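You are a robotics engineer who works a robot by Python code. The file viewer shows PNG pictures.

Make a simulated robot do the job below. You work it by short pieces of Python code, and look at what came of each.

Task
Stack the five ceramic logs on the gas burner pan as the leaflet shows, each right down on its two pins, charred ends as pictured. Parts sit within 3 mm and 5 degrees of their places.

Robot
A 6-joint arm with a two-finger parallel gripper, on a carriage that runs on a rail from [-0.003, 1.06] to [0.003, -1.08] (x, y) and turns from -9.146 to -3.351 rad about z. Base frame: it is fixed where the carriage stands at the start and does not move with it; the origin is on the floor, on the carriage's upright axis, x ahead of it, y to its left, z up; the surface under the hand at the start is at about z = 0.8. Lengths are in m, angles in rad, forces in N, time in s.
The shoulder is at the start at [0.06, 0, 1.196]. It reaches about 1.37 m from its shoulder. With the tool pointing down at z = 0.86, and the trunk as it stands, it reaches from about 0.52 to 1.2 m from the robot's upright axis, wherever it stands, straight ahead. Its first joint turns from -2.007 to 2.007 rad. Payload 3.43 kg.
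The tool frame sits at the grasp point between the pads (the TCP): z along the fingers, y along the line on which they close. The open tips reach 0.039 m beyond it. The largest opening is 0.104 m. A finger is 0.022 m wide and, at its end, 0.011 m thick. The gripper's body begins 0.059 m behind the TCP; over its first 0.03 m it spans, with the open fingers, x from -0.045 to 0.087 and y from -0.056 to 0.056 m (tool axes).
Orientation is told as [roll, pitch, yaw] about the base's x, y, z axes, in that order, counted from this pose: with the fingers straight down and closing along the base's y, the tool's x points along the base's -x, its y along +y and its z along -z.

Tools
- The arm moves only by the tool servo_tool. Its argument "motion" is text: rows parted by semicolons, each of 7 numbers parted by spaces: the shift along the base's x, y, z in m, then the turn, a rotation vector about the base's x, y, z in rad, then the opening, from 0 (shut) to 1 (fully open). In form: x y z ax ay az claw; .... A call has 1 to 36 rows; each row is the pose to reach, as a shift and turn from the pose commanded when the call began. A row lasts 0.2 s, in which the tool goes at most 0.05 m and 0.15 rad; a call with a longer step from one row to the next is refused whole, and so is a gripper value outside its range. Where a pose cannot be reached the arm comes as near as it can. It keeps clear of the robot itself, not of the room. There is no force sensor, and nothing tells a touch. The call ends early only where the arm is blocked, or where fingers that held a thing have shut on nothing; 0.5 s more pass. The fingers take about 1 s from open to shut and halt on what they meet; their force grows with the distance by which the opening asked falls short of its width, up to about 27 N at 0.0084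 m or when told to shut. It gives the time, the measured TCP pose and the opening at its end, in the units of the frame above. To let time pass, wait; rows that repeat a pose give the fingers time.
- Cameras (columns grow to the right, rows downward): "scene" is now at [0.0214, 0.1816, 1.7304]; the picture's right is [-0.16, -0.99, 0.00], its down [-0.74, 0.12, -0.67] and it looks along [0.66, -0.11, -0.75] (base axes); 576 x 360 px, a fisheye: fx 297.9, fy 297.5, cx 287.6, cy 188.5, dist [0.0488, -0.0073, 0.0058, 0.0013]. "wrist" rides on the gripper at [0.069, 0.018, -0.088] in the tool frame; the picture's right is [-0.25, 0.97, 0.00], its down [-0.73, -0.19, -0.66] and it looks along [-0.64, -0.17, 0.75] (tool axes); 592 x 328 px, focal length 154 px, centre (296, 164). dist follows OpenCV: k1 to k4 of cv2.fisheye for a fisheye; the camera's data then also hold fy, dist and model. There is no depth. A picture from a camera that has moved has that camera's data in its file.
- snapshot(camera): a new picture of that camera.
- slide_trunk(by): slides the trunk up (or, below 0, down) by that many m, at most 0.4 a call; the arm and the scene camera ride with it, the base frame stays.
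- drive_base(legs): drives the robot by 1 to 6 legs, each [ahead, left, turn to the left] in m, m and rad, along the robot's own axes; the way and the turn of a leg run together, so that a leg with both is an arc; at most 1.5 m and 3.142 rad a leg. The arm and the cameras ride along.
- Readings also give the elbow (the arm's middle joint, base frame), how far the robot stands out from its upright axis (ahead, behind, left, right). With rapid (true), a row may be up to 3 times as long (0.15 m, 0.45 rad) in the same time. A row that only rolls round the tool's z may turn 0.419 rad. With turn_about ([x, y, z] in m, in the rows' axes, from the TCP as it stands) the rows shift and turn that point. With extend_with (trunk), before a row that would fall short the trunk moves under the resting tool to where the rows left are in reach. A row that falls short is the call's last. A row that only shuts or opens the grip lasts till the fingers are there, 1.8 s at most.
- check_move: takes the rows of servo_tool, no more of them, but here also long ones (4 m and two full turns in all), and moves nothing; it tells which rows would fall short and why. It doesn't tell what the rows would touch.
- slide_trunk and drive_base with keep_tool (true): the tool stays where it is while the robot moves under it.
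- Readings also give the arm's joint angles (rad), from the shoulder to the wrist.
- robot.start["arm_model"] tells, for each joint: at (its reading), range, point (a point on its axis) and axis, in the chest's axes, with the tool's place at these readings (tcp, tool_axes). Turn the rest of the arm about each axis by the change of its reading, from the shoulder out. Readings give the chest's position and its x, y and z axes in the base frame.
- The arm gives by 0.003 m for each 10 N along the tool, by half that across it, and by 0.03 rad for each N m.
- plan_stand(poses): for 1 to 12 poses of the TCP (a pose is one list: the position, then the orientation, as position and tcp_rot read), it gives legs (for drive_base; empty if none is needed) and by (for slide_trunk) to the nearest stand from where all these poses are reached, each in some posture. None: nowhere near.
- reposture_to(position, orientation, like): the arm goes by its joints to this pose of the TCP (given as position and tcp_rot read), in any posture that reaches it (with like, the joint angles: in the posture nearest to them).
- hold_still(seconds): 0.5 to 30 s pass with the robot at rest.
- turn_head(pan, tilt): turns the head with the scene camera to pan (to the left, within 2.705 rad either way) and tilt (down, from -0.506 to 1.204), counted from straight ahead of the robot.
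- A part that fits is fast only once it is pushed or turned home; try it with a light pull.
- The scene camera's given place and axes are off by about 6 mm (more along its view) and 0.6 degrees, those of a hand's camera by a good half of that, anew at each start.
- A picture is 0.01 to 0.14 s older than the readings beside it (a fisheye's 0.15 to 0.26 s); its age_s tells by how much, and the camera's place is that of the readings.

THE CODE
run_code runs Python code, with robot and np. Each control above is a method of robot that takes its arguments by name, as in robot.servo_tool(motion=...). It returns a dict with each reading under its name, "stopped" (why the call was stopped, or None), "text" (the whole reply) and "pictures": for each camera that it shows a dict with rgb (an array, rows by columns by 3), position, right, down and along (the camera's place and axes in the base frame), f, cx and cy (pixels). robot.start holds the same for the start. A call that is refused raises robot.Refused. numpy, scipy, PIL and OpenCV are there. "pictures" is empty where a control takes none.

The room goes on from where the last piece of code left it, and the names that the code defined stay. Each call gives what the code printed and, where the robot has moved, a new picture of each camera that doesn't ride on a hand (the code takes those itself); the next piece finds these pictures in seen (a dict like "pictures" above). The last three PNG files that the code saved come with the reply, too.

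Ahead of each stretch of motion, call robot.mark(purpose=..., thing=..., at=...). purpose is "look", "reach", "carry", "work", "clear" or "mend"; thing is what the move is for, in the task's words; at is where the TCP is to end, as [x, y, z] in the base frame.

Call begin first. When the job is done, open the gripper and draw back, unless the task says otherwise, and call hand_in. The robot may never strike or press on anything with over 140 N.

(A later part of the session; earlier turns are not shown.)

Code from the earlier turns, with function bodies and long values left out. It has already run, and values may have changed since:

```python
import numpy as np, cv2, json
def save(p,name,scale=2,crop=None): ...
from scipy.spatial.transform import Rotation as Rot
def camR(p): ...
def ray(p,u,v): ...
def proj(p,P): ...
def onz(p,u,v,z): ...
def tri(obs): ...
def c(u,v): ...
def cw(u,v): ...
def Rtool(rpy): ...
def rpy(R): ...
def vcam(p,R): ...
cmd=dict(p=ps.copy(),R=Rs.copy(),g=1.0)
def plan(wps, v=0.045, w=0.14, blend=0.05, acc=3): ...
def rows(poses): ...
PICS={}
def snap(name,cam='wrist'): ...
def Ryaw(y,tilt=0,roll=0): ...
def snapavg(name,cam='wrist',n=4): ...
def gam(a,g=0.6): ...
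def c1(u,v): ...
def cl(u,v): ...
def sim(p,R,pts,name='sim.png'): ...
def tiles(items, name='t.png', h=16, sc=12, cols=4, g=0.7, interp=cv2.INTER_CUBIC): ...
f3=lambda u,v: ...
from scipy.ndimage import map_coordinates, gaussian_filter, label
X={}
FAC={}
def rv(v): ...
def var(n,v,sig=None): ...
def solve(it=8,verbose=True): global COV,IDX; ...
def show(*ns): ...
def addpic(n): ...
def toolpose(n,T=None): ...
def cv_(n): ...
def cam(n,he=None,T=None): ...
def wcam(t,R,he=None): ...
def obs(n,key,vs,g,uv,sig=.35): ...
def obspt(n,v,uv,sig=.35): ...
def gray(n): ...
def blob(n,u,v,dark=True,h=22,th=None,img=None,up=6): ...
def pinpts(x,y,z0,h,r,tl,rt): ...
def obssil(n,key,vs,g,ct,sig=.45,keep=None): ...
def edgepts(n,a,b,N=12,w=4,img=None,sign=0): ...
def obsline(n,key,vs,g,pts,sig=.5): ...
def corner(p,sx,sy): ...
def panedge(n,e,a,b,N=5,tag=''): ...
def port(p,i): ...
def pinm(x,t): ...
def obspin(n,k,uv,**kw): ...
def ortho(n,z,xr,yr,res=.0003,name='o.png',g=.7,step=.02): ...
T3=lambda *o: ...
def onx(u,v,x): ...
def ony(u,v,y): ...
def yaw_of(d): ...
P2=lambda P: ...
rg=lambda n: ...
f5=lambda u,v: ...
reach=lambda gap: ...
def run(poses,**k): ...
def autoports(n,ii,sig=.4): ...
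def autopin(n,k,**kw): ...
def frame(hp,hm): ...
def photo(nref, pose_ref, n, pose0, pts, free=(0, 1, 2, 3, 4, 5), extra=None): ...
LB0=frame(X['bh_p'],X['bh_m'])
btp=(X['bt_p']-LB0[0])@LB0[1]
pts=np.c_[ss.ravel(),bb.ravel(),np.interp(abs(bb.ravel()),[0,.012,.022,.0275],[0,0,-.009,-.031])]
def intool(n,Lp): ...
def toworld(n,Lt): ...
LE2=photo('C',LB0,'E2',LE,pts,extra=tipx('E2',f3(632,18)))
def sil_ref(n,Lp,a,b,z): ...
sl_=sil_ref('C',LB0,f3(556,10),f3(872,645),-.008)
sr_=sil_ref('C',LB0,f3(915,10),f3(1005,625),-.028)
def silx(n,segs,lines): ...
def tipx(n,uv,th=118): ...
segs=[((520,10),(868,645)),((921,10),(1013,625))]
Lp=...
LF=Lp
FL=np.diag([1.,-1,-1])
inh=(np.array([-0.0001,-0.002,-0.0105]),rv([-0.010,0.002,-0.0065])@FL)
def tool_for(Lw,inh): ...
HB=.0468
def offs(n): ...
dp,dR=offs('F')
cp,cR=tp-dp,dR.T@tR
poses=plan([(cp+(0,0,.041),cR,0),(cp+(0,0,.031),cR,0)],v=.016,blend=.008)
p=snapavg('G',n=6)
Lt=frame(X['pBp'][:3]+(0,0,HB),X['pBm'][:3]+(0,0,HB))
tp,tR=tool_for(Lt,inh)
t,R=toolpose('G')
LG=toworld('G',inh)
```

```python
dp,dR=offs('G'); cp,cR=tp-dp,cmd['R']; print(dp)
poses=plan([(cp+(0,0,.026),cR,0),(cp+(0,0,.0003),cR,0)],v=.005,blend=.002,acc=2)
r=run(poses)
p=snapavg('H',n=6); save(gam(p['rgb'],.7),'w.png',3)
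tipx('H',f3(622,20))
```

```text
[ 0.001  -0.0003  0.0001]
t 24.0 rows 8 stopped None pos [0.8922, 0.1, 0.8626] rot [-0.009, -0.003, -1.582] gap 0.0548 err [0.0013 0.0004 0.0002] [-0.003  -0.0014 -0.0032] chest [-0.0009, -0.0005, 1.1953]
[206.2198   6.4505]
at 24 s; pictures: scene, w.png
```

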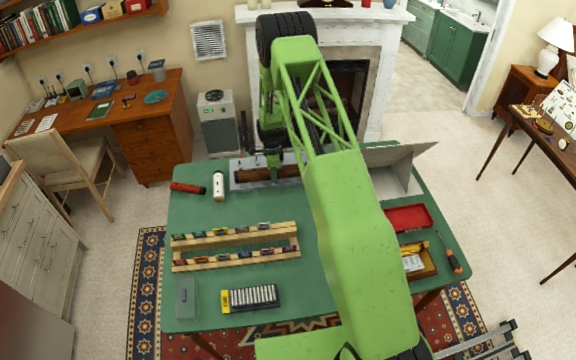

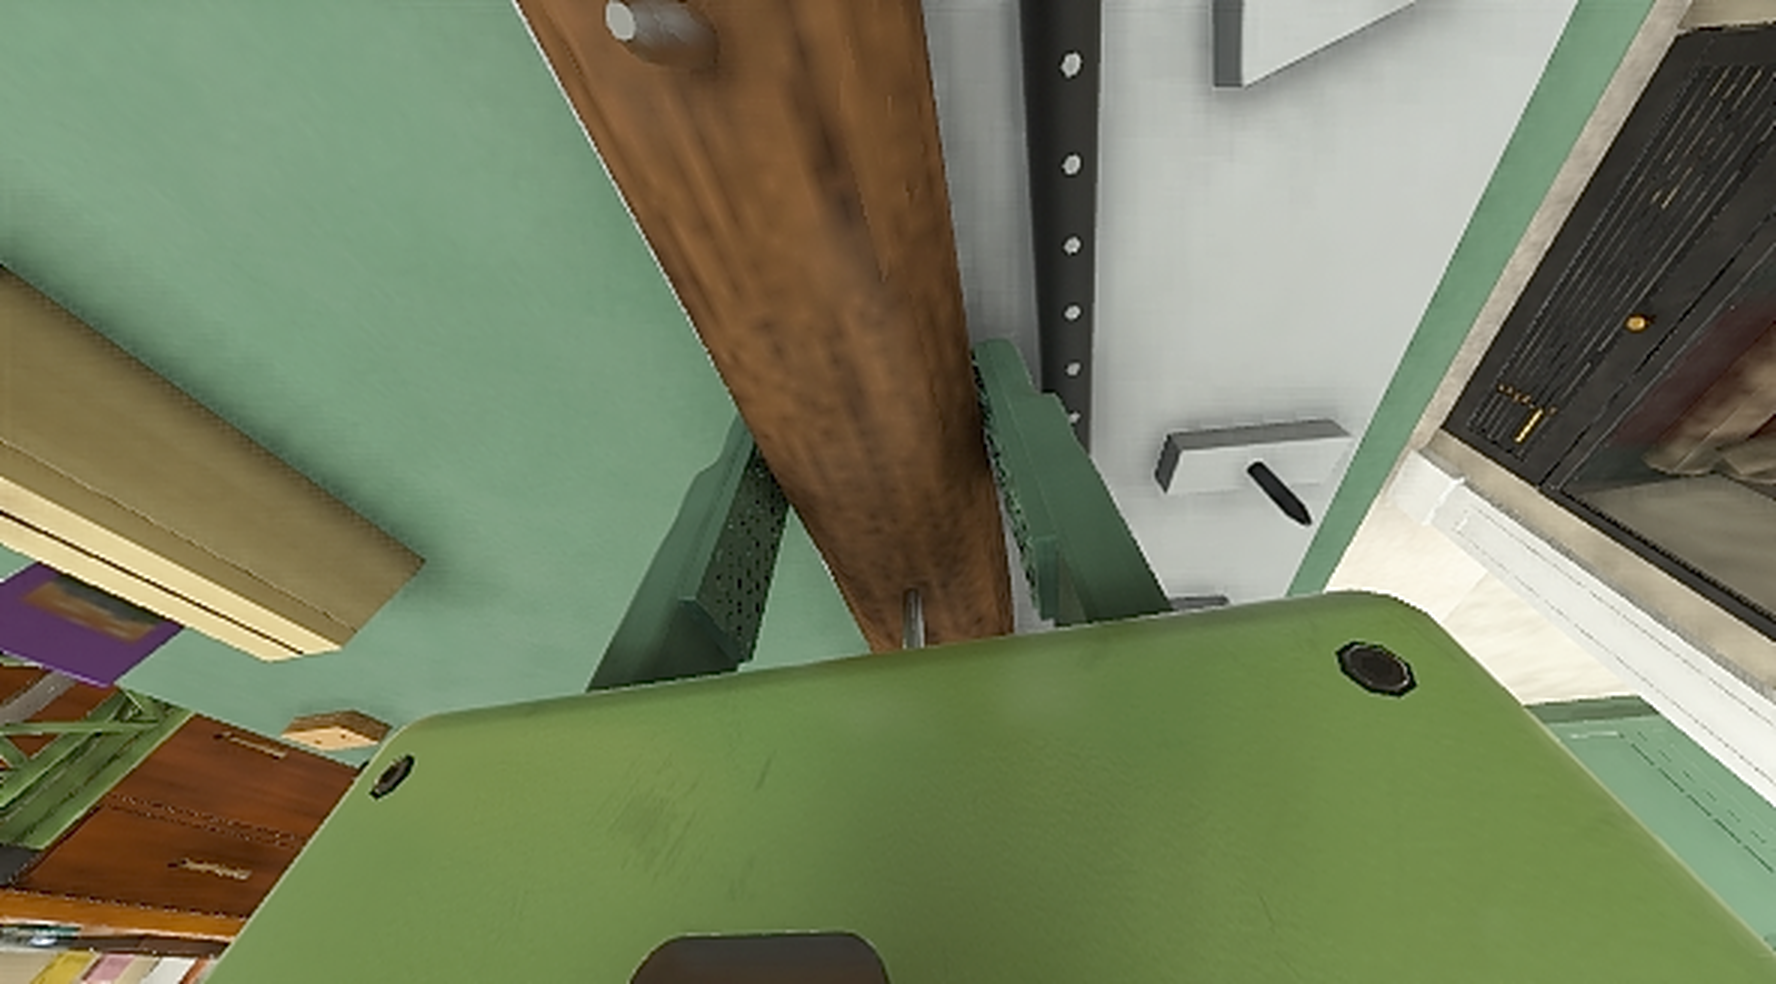

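```python
addpic('H'); autoports('H',range(10,15)); autopin('H','pW2',th=75); panedge('H','far',f3(1575,10),f3(1292,585),8)
var('gh1',[.96,-.2,.836],[.05,.05,.01]); var('gh2',[.99,-.27,.836],[.05,.05,.01]); var('gt',[.98,-.24,.86],[.05,.05,.02])
obspt('A','gh1',blob('A',*f3(1441,344),h=7)[0]); obspt('A','gh2',blob('A',*f3(1676,267),h=10,th=45)[0]); obspt('B','gh1',blob('B',*f3(1576,511),h=7,th=45)[0])
obspt('A','gt',f3(1614,325),.7); obspt('B','gt',f3(1665,549),.7)
FAC['levg']=(['gh1','gh2','gt'],lambda a,b,c:np.array([a[2]-b[2],np.cross(a-b,c-b)[2]/.075])/.0003)
solve(); show('he','TH','gh1','gh2','gt','pG1','pG2'); print(np.linalg.norm((X['gh1']-X['gh2'])),np.linalg.norm((X['pG1']-X['pG2'])[:2]))
tiles([(n,*proj(cam(n),X[k])[0],[proj(cam(n),X[j]) for j in('gh1','gh2','gt')]) for n in 'AB' for k in('gh1','gh2','gt')],cols=3)
ortho('A',.82,(.86,1.08),(-.46,-.08),name='o1.png'); ortho('B',.82,(.86,1.08),(-.58,-.08),name='o2.png')
```

```text
ports H 5 [[0.1, -1.2], [0.1, -1.2], [-0.0, -1.1], [-0.0, -0.8], [-0.2, -0.5]]
cost 190.5 dof 607
  BAD pt_s1_pW2 [0.1 3.1]
  BAD pt_s1_pG1 [0.5 3.1]
he [-0.0035  0.0002  0.0014 -0.0002 -0.0018  0.0012  0.      0.    ] +- [0.56 0.51 1.43 0.99 1.2  1.66 1.45 1.  ]
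TH [-0.0001 -0.0001  0.0009 -0.0009 -0.0013 -0.0016] +- [0.21 0.22 0.23 1.1  1.05 0.96]
gh1 [ 0.9619 -0.2181  0.8379] +- [0.65 0.99 1.65]
gh2 [ 1.0003 -0.2847  0.8378] +- [0.77 1.47 1.67]
gt [ 0.9822 -0.2535  0.8567] +- [0.8  1.37 1.81]
pG1 [0.9943 0.1605 0.8371 0.0237 0.0025] +- [0.62 0.58 1.54 0.27 0.11]
pG2 [0.9817 0.2346 0.8371 0.0237 0.0038] +- [0.68 0.72 1.54 0.27 0.11]
0.07683238833642038 0.0751862621780861
at 24 s; pictures: t.png, o1.png, o2.png
```

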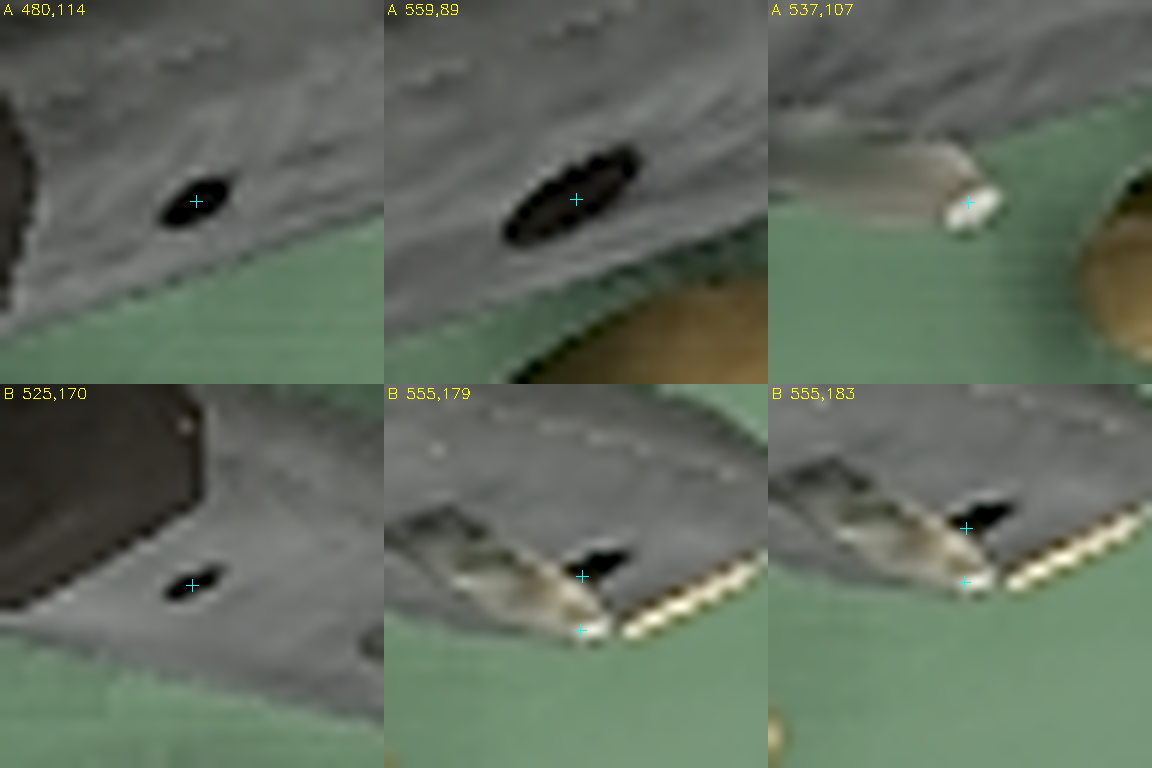

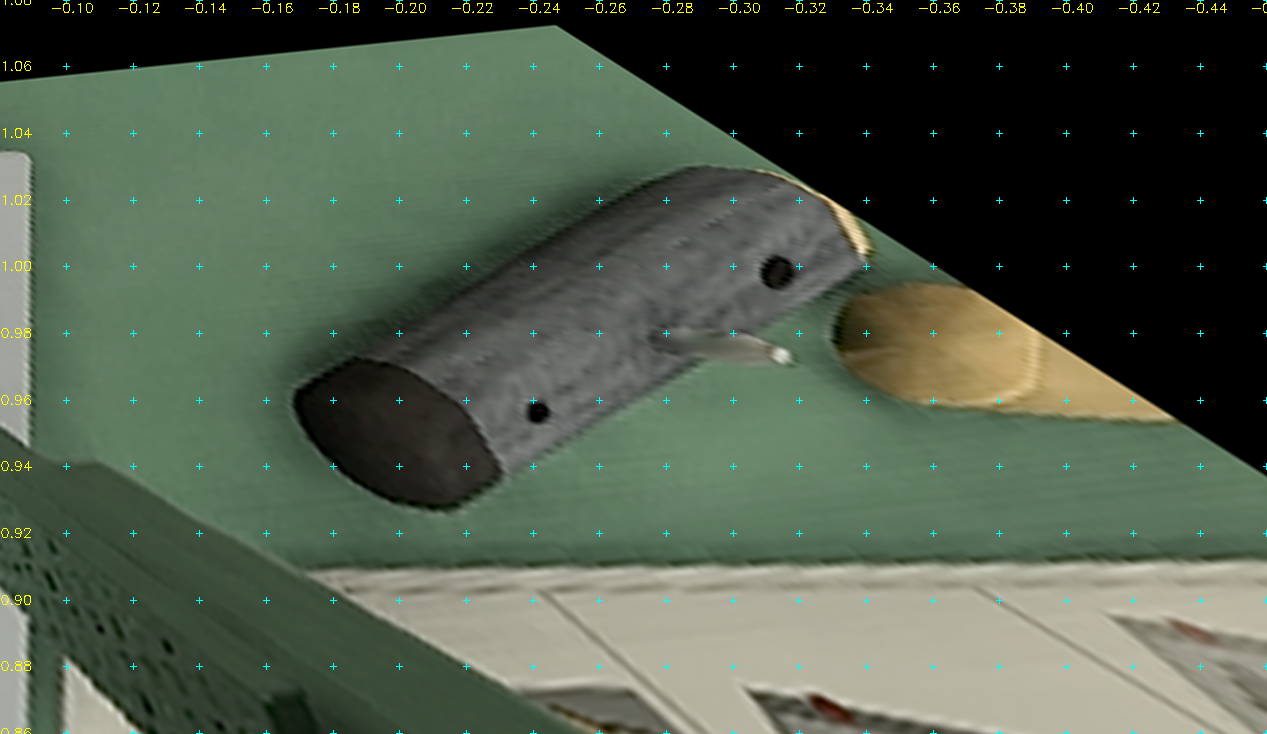

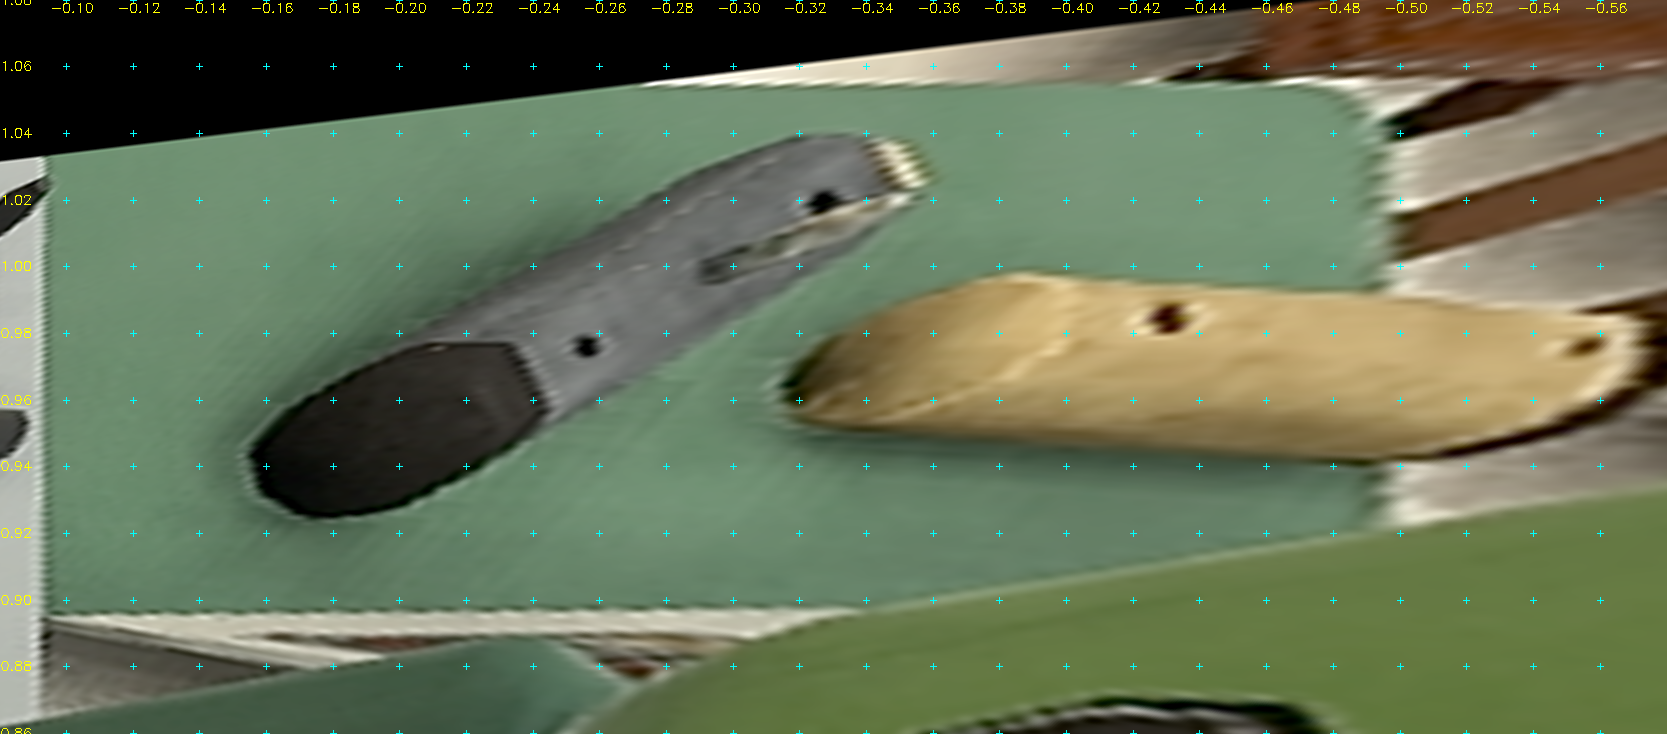

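```python
robot.mark(purpose='clear',thing='brown ceramic log',at=list(cmd['p']+(0,0,.08)))
r=run([(cmd['p'],cmd['R'],.063/.104)])
gc=(X['gh1']+X['gh2'])/2; gy=yaw_of(X['gh1']-X['gh2']); print(gc,gy)
robot.mark(purpose='reach',thing='grey ceramic log',at=[gc[0],gc[1],0.835])
poses=plan([(cmd['p']+(0,0,.095),cmd['R'],.063/.104),((gc[0]-.003,gc[1]+.008,.912),Ryaw(gy),.06/.104)],v=.04,blend=.04)
print(robot.check_move(motion=rows(poses))['text'])
for p,R,g in poses: print(p)
r=run(poses)
p=snapavg('I',n=6); save(gam(p['rgb'],.7),'w.png',3)
```

```text
t 24.6 rows 1 stopped None pos [0.8924, 0.0992, 0.8617] rot [-0.009, -0.003, -1.582] gap 0.0631 err [ 0.0015 -0.0004 -0.0007] [-0.003  -0.0014 -0.0032] chest [-0.001, -0.0005, 1.1952]
[ 0.9811 -0.2514  0.8379] -1.0482492714395701
every row is in reach
[0.8909 0.0996 0.875 ]
[0.8909 0.0996 0.9001]
[0.8916 0.0972 0.9348]
[0.8961 0.0795 0.9517]
[0.9045 0.0462 0.9503]
[0.9137 0.01   0.9455]
[ 0.9229 -0.0262  0.9407]
[ 0.9321 -0.0624  0.936 ]
[ 0.9413 -0.0986  0.9312]
[ 0.9505 -0.1348  0.9264]
[ 0.9597 -0.171   0.9216]
[ 0.9689 -0.2072  0.9168]
[ 0.975  -0.2313  0.9136]
[ 0.9781 -0.2434  0.912 ]
t 27.9 rows 14 stopped None pos [0.9793, -0.2437, 0.9117] rot [0.003, -0.001, -1.049] gap 0.0604 err [ 0.0012 -0.0003 -0.0003] [ 0.0006 -0.0031 -0.0007] chest [-0.0008, -0.0004, 1.1952]
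at 28 s; pictures: scene, w.png
```

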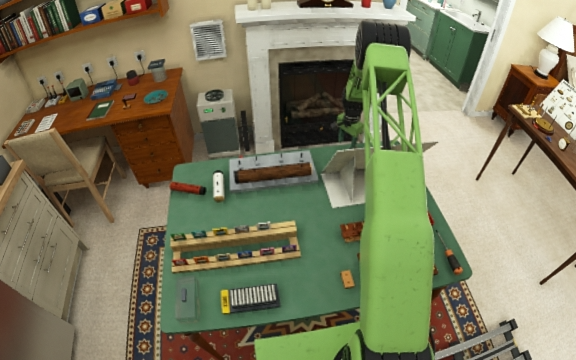

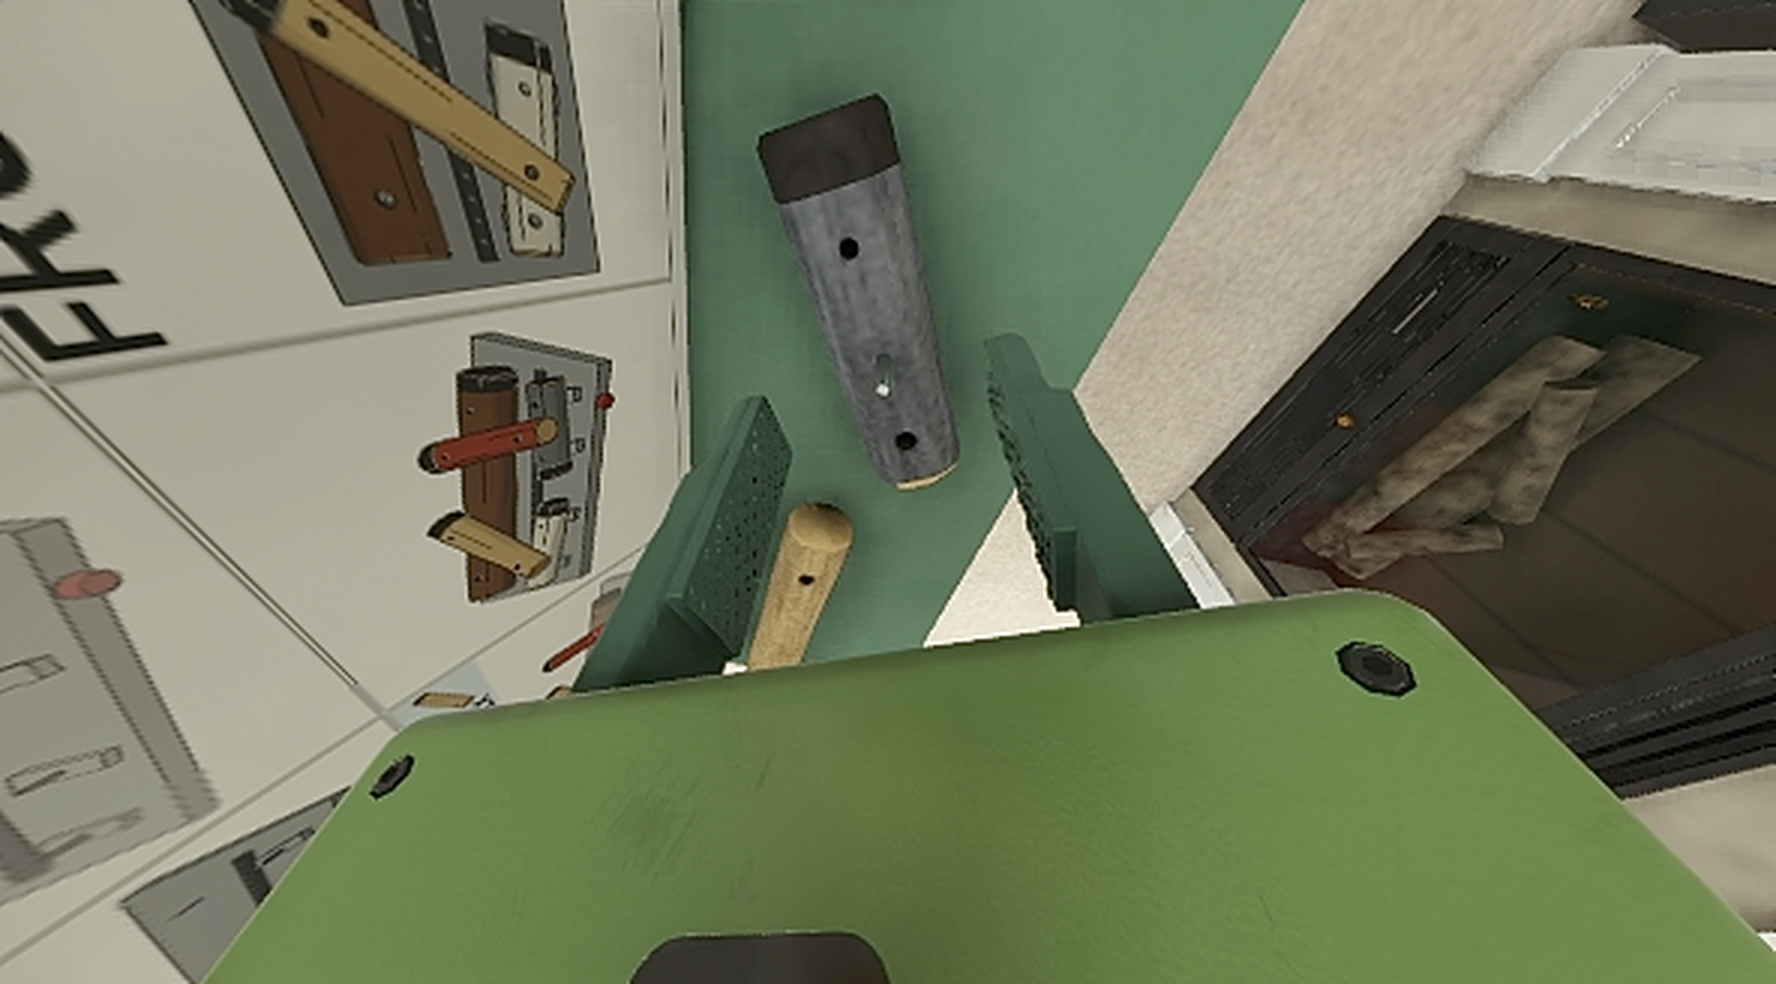

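```python
addpic('I')
obspt('I','gh1',blob('I',*f3(849,248),h=8)[0],.25); obspt('I','gh2',blob('I',*f3(906,441),h=8)[0],.25); obspt('I','gt',blob('I',*f3(882,389),h=6,dark=False,th=125)[0],.3)
obspt('B','gt',f3(1669,549),.7)
var('th2',[.965,-.375,.836],[.05,.05,.01]); var('th1',[.955,-.49,.836],[.05,.05,.01])
obspt('I','th2',blob('I',*f3(806,580),h=7)[0]); obspt('B','th2',blob('B',*f3(1592,621),h=7)[0]); obspt('B','th1',proj(cam('B'),[.976,-.555,.82])[0],.6)
FAC['levt']=(['th1','th2'],lambda a,b:np.array([a[2]-b[2]])/.0004)
solve(); show('he','TI','gh1','gh2','gt','pG1','pG2','th1','th2','pan','stand'); print(np.linalg.norm((X['gh1']-X['gh2'])),np.linalg.norm((X['pG1']-X['pG2'])[:2]))
LG0=frame(X['gh1'],X['gh2'])
for q in [(758,148),(885,97),(880,470),(958,455),(820,310),(930,300)]: print(q,(onz(cam('I'),*f3(*q),.818)-LG0[0])@LG0[1])
for q in [(820,114),(920,487)]: print(q,(onz(cam('I'),*f3(*q),.837)-LG0[0])@LG0[1])
print('rack foot',T3(('F',f3(546,487)),('G',f3(465,520)),('H',f3(427,561)),('B',f3(838,508)),('D',f3(768,484))))
S3=snapavg('s3','scene'); save(gam(S3['rgb'],.8),'s.png',10,(165,140,330,210))
```

```text
cost 197.2 dof 626
  BAD pt_s1_pW2 [0.1 3.1]
  BAD pt_s1_pG1 [0.5 3.1]
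he [-0.0036  0.0005  0.0017  0.     -0.0018  0.0022  0.0002  0.    ] +- [0.45 0.44 1.32 0.96 1.18 1.21 1.43 1.  ]
TI [ 0.0001  0.0002  0.0004 -0.0002  0.0003 -0.0009] +- [0.31 0.32 0.32 1.19 1.19 1.18]
gh1 [ 0.9617 -0.2183  0.8376] +- [0.4  0.51 1.43]
gh2 [ 1.     -0.2841  0.8377] +- [0.45 0.71 1.44]
gt [ 0.9819 -0.2528  0.8572] +- [0.47 0.72 1.6 ]
pG1 [0.9945 0.1602 0.8368 0.0237 0.0025] +- [0.51 0.43 1.4  0.27 0.11]
pG2 [0.9819 0.2343 0.8368 0.0237 0.0038] +- [0.56 0.56 1.4  0.27 0.11]
th1 [ 0.9656 -0.51    0.8321] +- [1.45 5.94 1.84]
th2 [ 0.9739 -0.3938  0.8321] +- [0.73 2.05 1.8 ]
pan [ 0.9406  0.0989  0.8253 -0.004   0.0944  0.1843] +- [0.42 0.41 1.39 1.58 0.15 0.34]
stand [ 0.7078 -0.1124  0.8014] +- [1.24 1.5  2.03]
0.07612756009997579 0.0752079967055109
(758, 148) [ 0.0684  0.0209 -0.0196]
(885, 97) [ 0.0697 -0.0204 -0.0196]
(880, 470) [-0.0645  0.019  -0.0197]
(958, 455) [-0.0656 -0.0197 -0.0197]
(820, 310) [ 0.0166  0.0199 -0.0196]
(930, 300) [ 0.0092 -0.0214 -0.0196]
(820, 114) [ 0.0711 -0.0028 -0.0006]
(920, 487) [-0.0644 -0.0002 -0.0007]
rack foot (array([0.6403, 0.0534, 0.7996]), [array([0.1 , 0.53]), array([ 0.34, -0.59]), array([-0.62,  0.28]), array([0.25, 0.75]), array([ 0.18, -1.07])])
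at 28 s; pictures: s.png
```

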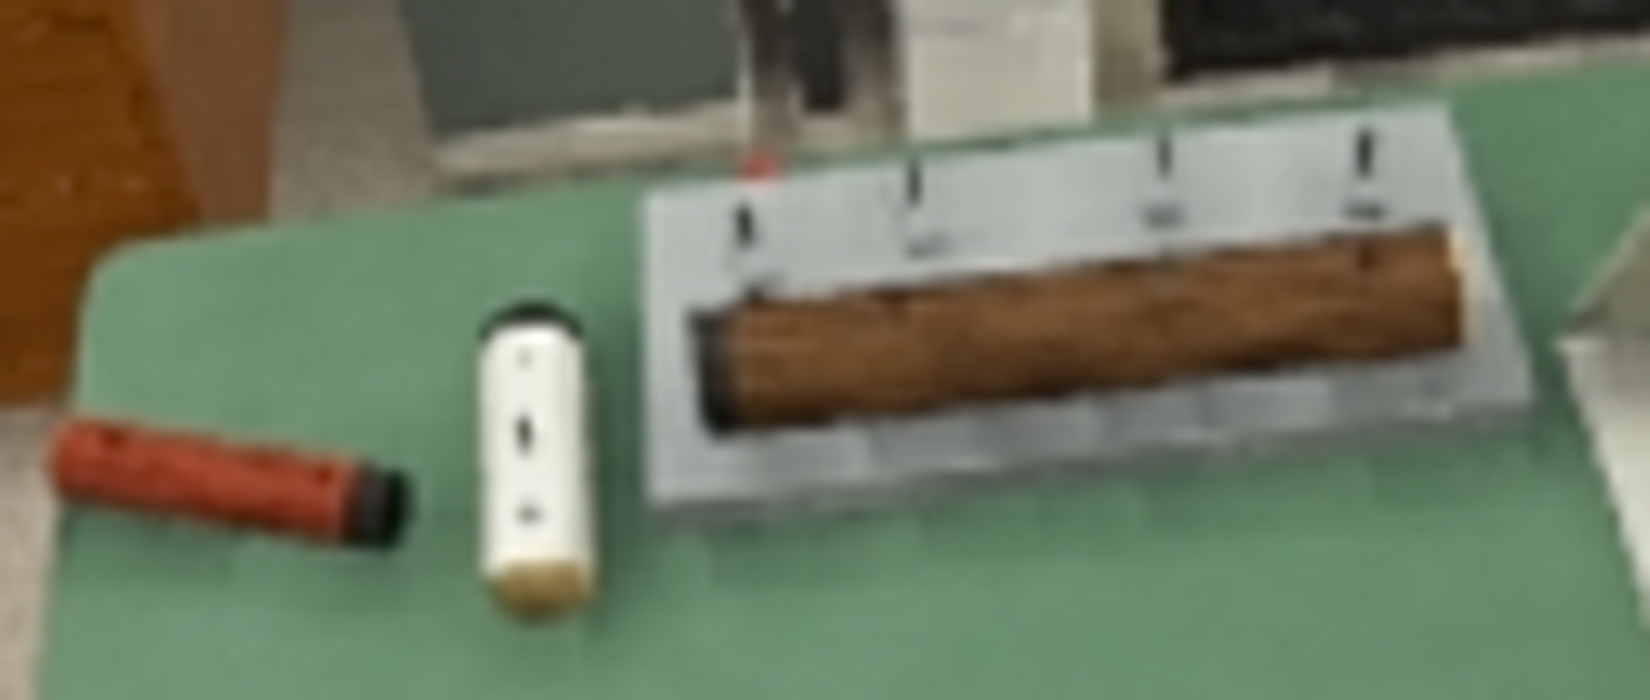

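```python
gc=(X['gh1']+X['gh2'])/2; gy=yaw_of(X['gh1']-X['gh2']); Rg=Ryaw(gy); dp,dR=offs('I'); print(dp)
tp=gc+Rg@[.001,.001,0]; tp[2]=.8345; cp=tp-dp*(1,1,0)
poses=plan([(cp+(0,0,.045),Rg,.056/.104),(cp,Rg,.056/.104)],v=.018,blend=.02)
r=run(poses); p=snapavg('J',n=6)
r=run([(cmd['p'],cmd['R'],0.0)]); p=snapavg('J2',n=6)
save(np.hstack([gam(PICS[n]['rgb'][0:250,160:430],.55) for n in('J','J2')]),'a.png',3.3)
```

```text
[ 0.0013 -0.0006 -0.0011]
t 29.6 rows 7 stopped None pos [0.9807, -0.2504, 0.8334] rot [0.005, 0.0, -1.039] gap 0.0571 err [ 0.0008 -0.0011 -0.0011] [ 0.0025 -0.0043  0.0033] chest [-0.0009, -0.0005, 1.1952]
t 30.6 rows 1 stopped None pos [0.9807, -0.2504, 0.8332] rot [0.005, 0.0, -1.039] gap 0.043 err [ 0.0008 -0.0011 -0.0013] [ 0.0025 -0.0043  0.0033] chest [-0.0009, -0.0005, 1.1952]
at 31 s; pictures: scene, a.png
```

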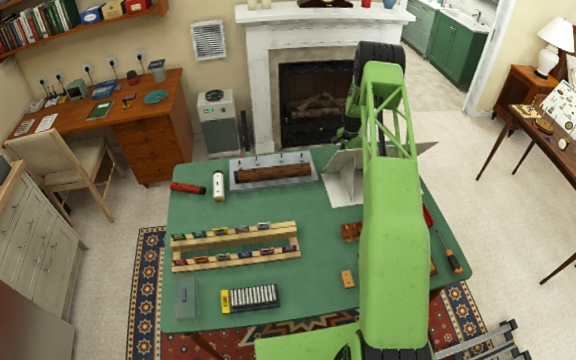

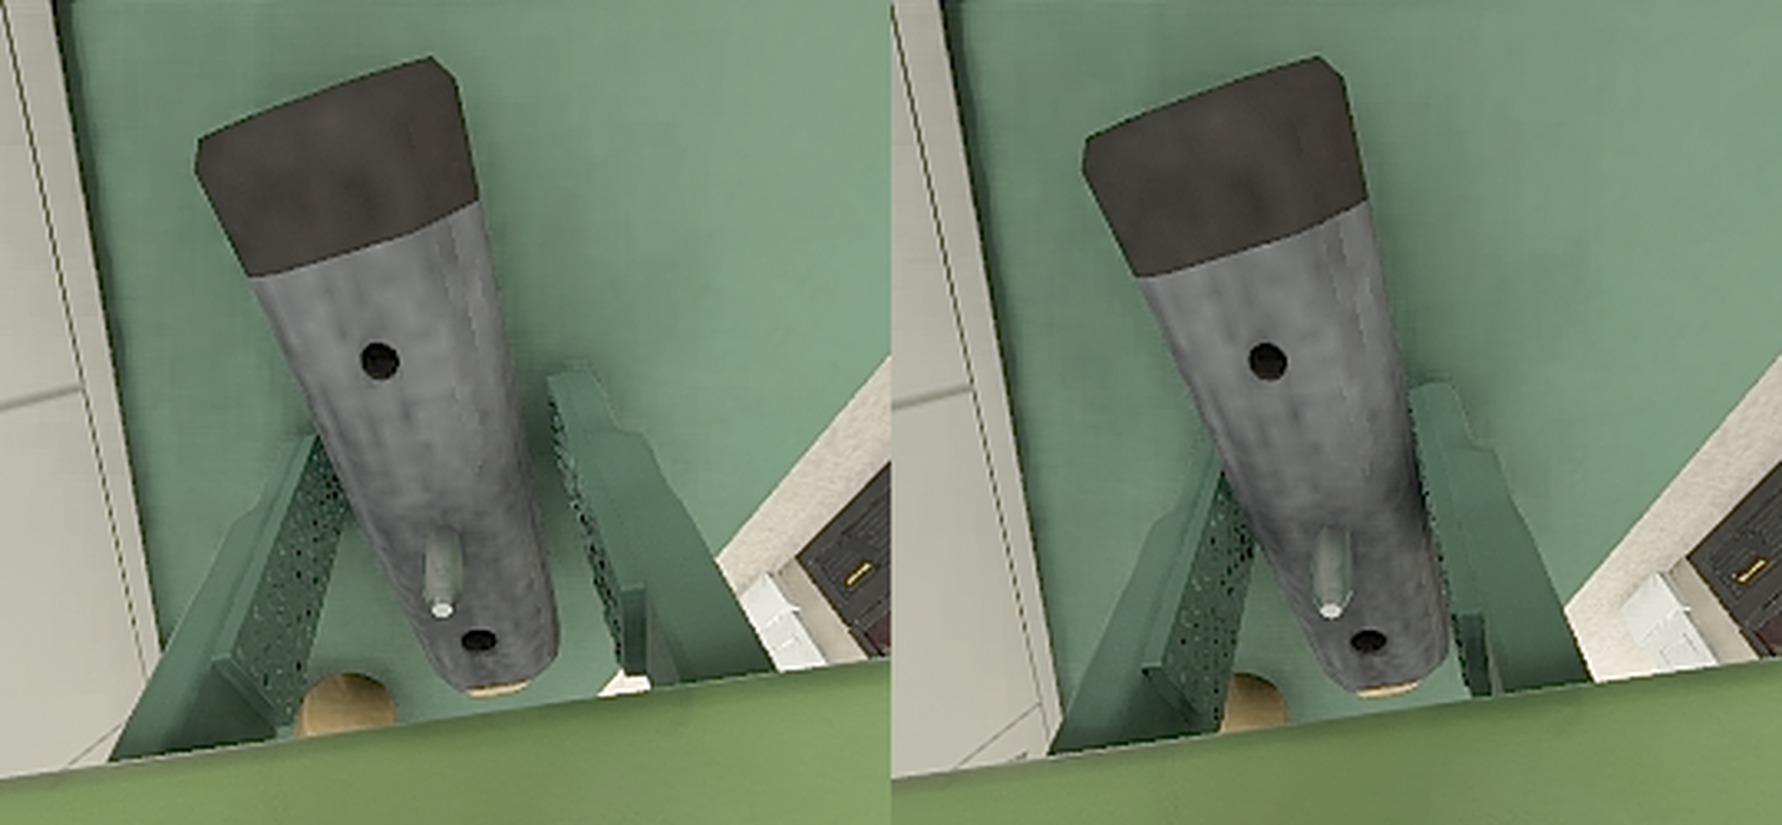

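```python
from scipy.optimize import least_squares
addpic('J'); addpic('J2')
def findhole(n,P,h=12,**k): return blob(n,*proj(cam(n),P)[0],h=h,**k)[0]
def findtip(n,P,h=7):
    q=proj(cam(n),P)[0]; u,v=np.round(q).astype(int); G=gaussian_filter(gray(n),.5); mx=G[v-2:v+3,u-2:u+3].max(); md=np.median(G[max(v-7,0):v+8,u-7:u+8]); return blob(n,*q,h=h,dark=False,th=.55*mx+.45*md)[0]
for k in('gh1','gh2'): obspt('J',k,findhole('J',X[k]),.25)
obspt('J','gt',findtip('J',X['gt']),.3)
solve(); show('he','TJ','gh1','gh2','gt'); print(np.linalg.norm((X['gh1']-X['gh2'])))
def fit_inhand(n,model,uv,prior,sig=(.002,.002,.0007,.02,.01,.03),s=.25):
    tc=wcam(np.zeros(3),np.eye(3)); uv=np.array(uv)
    def f(x):
        t,R=prior[0]+x[:3],rv(x[3:])@prior[1]; return np.r_[((proj(tc,t+model@R.T)-uv)/s).ravel(),x/sig]
    so=least_squares(f,np.zeros(6),x_scale=sig); x=so.x; t,R=prior[0]+x[:3],rv(x[3:])@prior[1]
    print('inhand',n,'d',x,'t',t,'res',so.fun[:-6].round(1)); return t,R
LG0=frame(X['gh1'],X['gh2']); MG=(np.array([X[k] for k in('gh1','gh2','gt')])-LG0[0])@LG0[1]; print(MG)
def meas_inhand(n,M,prior,**k):
    t,R=toworld(n,prior); P=t+M@R.T; uv=[findhole(n,P[0]),findhole(n,P[1])]+([findtip(n,P[2])] if len(M)>2 else []); print(np.round(uv,2).tolist()); return fit_inhand(n,M,uv,prior,**k)
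inh0=intool('J',LG0); inh=meas_inhand('J2',MG,inh0); print(Rot.from_matrix(inh[1]@FL).as_rotvec())
HG=.0365
Lt=frame(X['pG1'][:3]+(0,0,HG),X['pG2'][:3]+(0,0,HG)); tp,tR=tool_for(Lt,inh); print(tp,rpy(tR))
robot.mark(purpose='carry',thing='grey ceramic log',at=list(tp))
cp=tp-(.001,-.0004,-.0006)
poses=plan([(cmd['p']+(0,0,.06),cmd['R'],0),((1.0,-.15,.95),Ryaw(-.5),0),((1.0,.13,.955),Ryaw(1.45),0),(cp+(0,0,.06),tR,0),(cp+(0,0,.033),tR,0)],v=.03,blend=.05)
print(len(poses),robot.check_move(motion=rows(poses))['text'])
r=run(poses); p=snapavg('K',n=6); save(gam(p['rgb'],.7),'w.png',3)
```

```text
cost 211.7 dof 644
  BAD pt_s1_pW2 [0.1 3.1]
  BAD pt_s1_pG1 [0.5 3.1]
he [-0.0032  0.0004  0.0015 -0.0001 -0.0025  0.0019  0.0003  0.    ] +- [0.43 0.42 1.31 0.92 1.15 1.14 1.41 1.  ]
TJ [-0.0007  0.0002 -0.0005 -0.0003 -0.0005  0.    ] +- [0.25 0.26 0.28 1.19 1.19 1.17]
gh1 [ 0.962  -0.2186  0.8378] +- [0.35 0.47 1.39]
gh2 [ 1.0003 -0.2844  0.8378] +- [0.4  0.65 1.4 ]
gt [ 0.9821 -0.2529  0.8577] +- [0.41 0.68 1.47]
0.07615195641675009
[[ 0.0381  0.     -0.    ]
 [-0.0381  0.     -0.    ]
 [-0.0017 -0.0001  0.0199]]
[[273.63, 109.08], [304.1, 194.2], [292.83, 184.61]]
inhand J2 d [ 0.0001 -0.0004 -0.0002 -0.0005  0.0008  0.0002] t [-0.0016 -0.0012 -0.0043] res [ 0.   0.1  0.   0.  -0.  -0.1]
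[ 0.0041 -0.0007  0.0045]
[0.9874 0.1957 0.8691] [0.0041 0.0009 1.744 ]
26 every row is in reach
t 36.3 rows 26 stopped None pos [0.988, 0.1966, 0.901] rot [0.0, 0.002, 1.742] gap 0.043 err [ 0.0016  0.0005 -0.0017] [-0.0004 -0.0042 -0.002 ] chest [-0.0009, -0.0005, 1.1952]
at 36 s; pictures: scene, w.png
```

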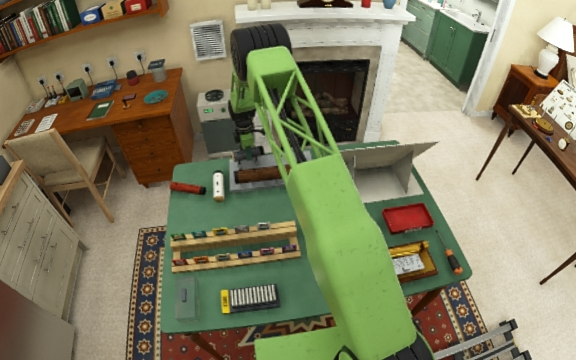

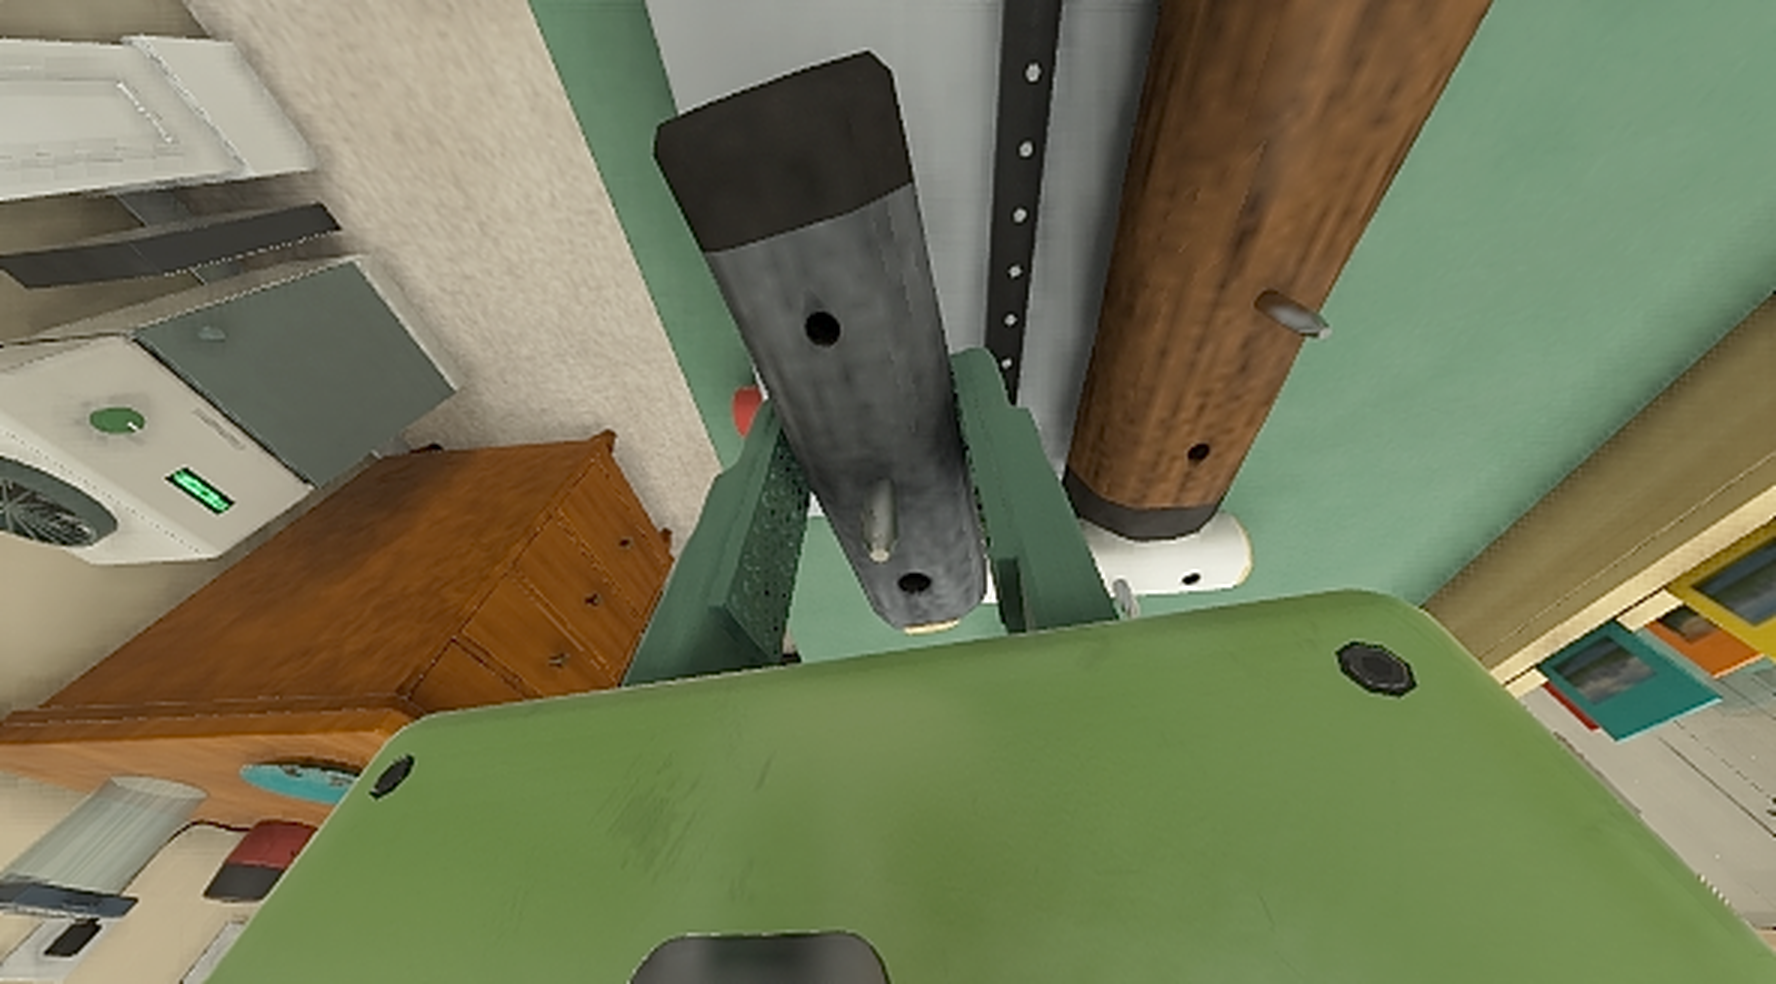

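```python
addpic('K'); print(proj(cam('K'),port(X['port'],np.arange(12,21)))*3)
autoports('K',range(13,18)); panedge('K','far',f3(647,5),f3(676,105),3); obspt('K','wh1',findhole('K',X['wh1'],h=7))
solve(); show('he','TK','pG1','pG2','port','wh1')
inh=meas_inhand('K',MG,inh)
Lt=frame(X['pG1'][:3]+(0,0,HG),X['pG2'][:3]+(0,0,HG)); tp,tR=tool_for(Lt,inh); print(tp,rpy(tR))
t,R=toolpose('K'); print(t,rpy(R)); Lw=toworld('K',inh)
for i,k in ((0,'pG1'),(1,'pG2')): print(Lw[0]+Lw[1]@(MG[i]-(0,0,HG))-X[k][:3])
print('brown hole',onz(cam('K'),*blob('K',*f3(1199,452),h=8)[0],X['pan'][2]+.0468),X['pBp'][:3], onz(cam('K'),*f3(1324,331),X['pan'][2]+.0468+.0195))
```

```text
[[1040.3558   65.2643]
 [1032.5026  143.3061]
 [1025.8354  209.5625]
 [1020.1043  266.5159]
 [1015.1251  315.9969]
 [1010.759   359.3858]
 [1006.8992  397.7422]
 [1003.4626  431.8938]
 [1000.3832  462.4961]]
ports K 5 [[-2.6, 1.6], [-2.4, 1.3], [-2.2, 1.2], [-2.0, 0.8], [-1.8, 0.8]]
cost 221.9 dof 665
  BAD pt_s1_pW2 [0.1 3.1]
  BAD pt_s1_pG1 [0.5 3.2]
he [-0.0029  0.0013  0.0019  0.0007 -0.0022  0.0034 -0.0001  0.    ] +- [0.3  0.24 1.27 0.84 1.12 0.98 1.36 1.  ]
TK [-0.     -0.0002  0.      0.0002 -0.0001  0.0001] +- [0.3  0.3  0.27 1.17 1.17 1.1 ]
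pG1 [0.9957 0.1605 0.8361 0.0238 0.0025] +- [0.28 0.32 1.3  0.27 0.11]
pG2 [0.9831 0.2349 0.8361 0.0238 0.0038] +- [0.32 0.42 1.3  0.27 0.11]
port [ 0.9424 -0.051   0.837  -0.0068  0.015 ] +- [0.25 0.31 1.29 1.21 0.02]
wh1 [0.8393 0.3336 0.8365] +- [1.   1.46 1.61]
[[273.65, 109.05], [304.28, 194.0], [292.73, 184.56]]
inhand K d [ 0.0005  0.0008  0.0004 -0.0059  0.0026 -0.0002] t [-0.0011 -0.0004 -0.0039] res [-0.1 -0.1 -0.1  0.2  0.1  0. ]
[0.9893 0.1965 0.8687] [-0.0019 -0.0017  1.7419]
[0.9871 0.1967 0.9015] [0.0011 0.0025 1.7417]
[-0.0022 -0.0003  0.033 ]
[-0.0023  0.0003  0.0326]
brown hole [0.8906 0.2223 0.8714] [0.8915 0.2204 0.8246] [0.8903 0.1758 0.8909]
at 36 s; pictures: none, as the robot has not moved
```

```python
LG0=frame(X['gh1'],X['gh2']); MG=(np.array([X[k] for k in('gh1','gh2','gt')])-LG0[0])@LG0[1]
inh=meas_inhand('K',MG,intool('J',LG0)); HG=.037
Lt=frame(X['pG1'][:3]+(0,0,HG),X['pG2'][:3]+(0,0,HG)); tp,tR=tool_for(Lt,inh); print(tp,rpy(tR))
dp,dR=offs('K'); cp,cR=tp-dp,cmd['R']; print(dp,cp-cmd['p'])
poses=plan([(cp+(0,0,.028),cR,0),(cp+(0,0,0),cR,0)],v=.005,blend=.002,acc=2)
r=run(poses)
p=snapavg('L',n=6); save(gam(p['rgb'],.7),'w.png',3); addpic('L'); meas_inhand('L',MG,inh)
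```

```text
[[273.65, 109.04], [304.28, 193.99], [292.74, 184.52]]
inhand K d [ 0.0001 -0.0003 -0.0001 -0.0069  0.0023 -0.0017] t [-0.0012 -0.0004 -0.0038] res [-0.   0.1 -0.1  0.1  0.1 -0.2]
[0.9893 0.1964 0.8694] [-0.0023 -0.0005  1.7416]
[ 0.0007  0.0006 -0.0012] [ 0.0022 -0.0002 -0.0322]
t 38.3 rows 8 stopped None pos [0.9899, 0.1955, 0.871] rot [0.0, 0.002, 1.74] gap 0.043 err [ 0.0013 -0.0003  0.0004] [-0.0004 -0.0042 -0.004 ] chest [-0.0008, -0.0004, 1.1952]
[[273.65, 109.05], [304.23, 193.97], [292.78, 184.57]]
inhand L d [ 0.      0.     -0.0001 -0.0002  0.0019  0.0007] t [-0.0012 -0.0004 -0.0038] res [ 0.   0.   0.   0.1 -0.  -0.1]
at 38 s; pictures: scene, w.png
```

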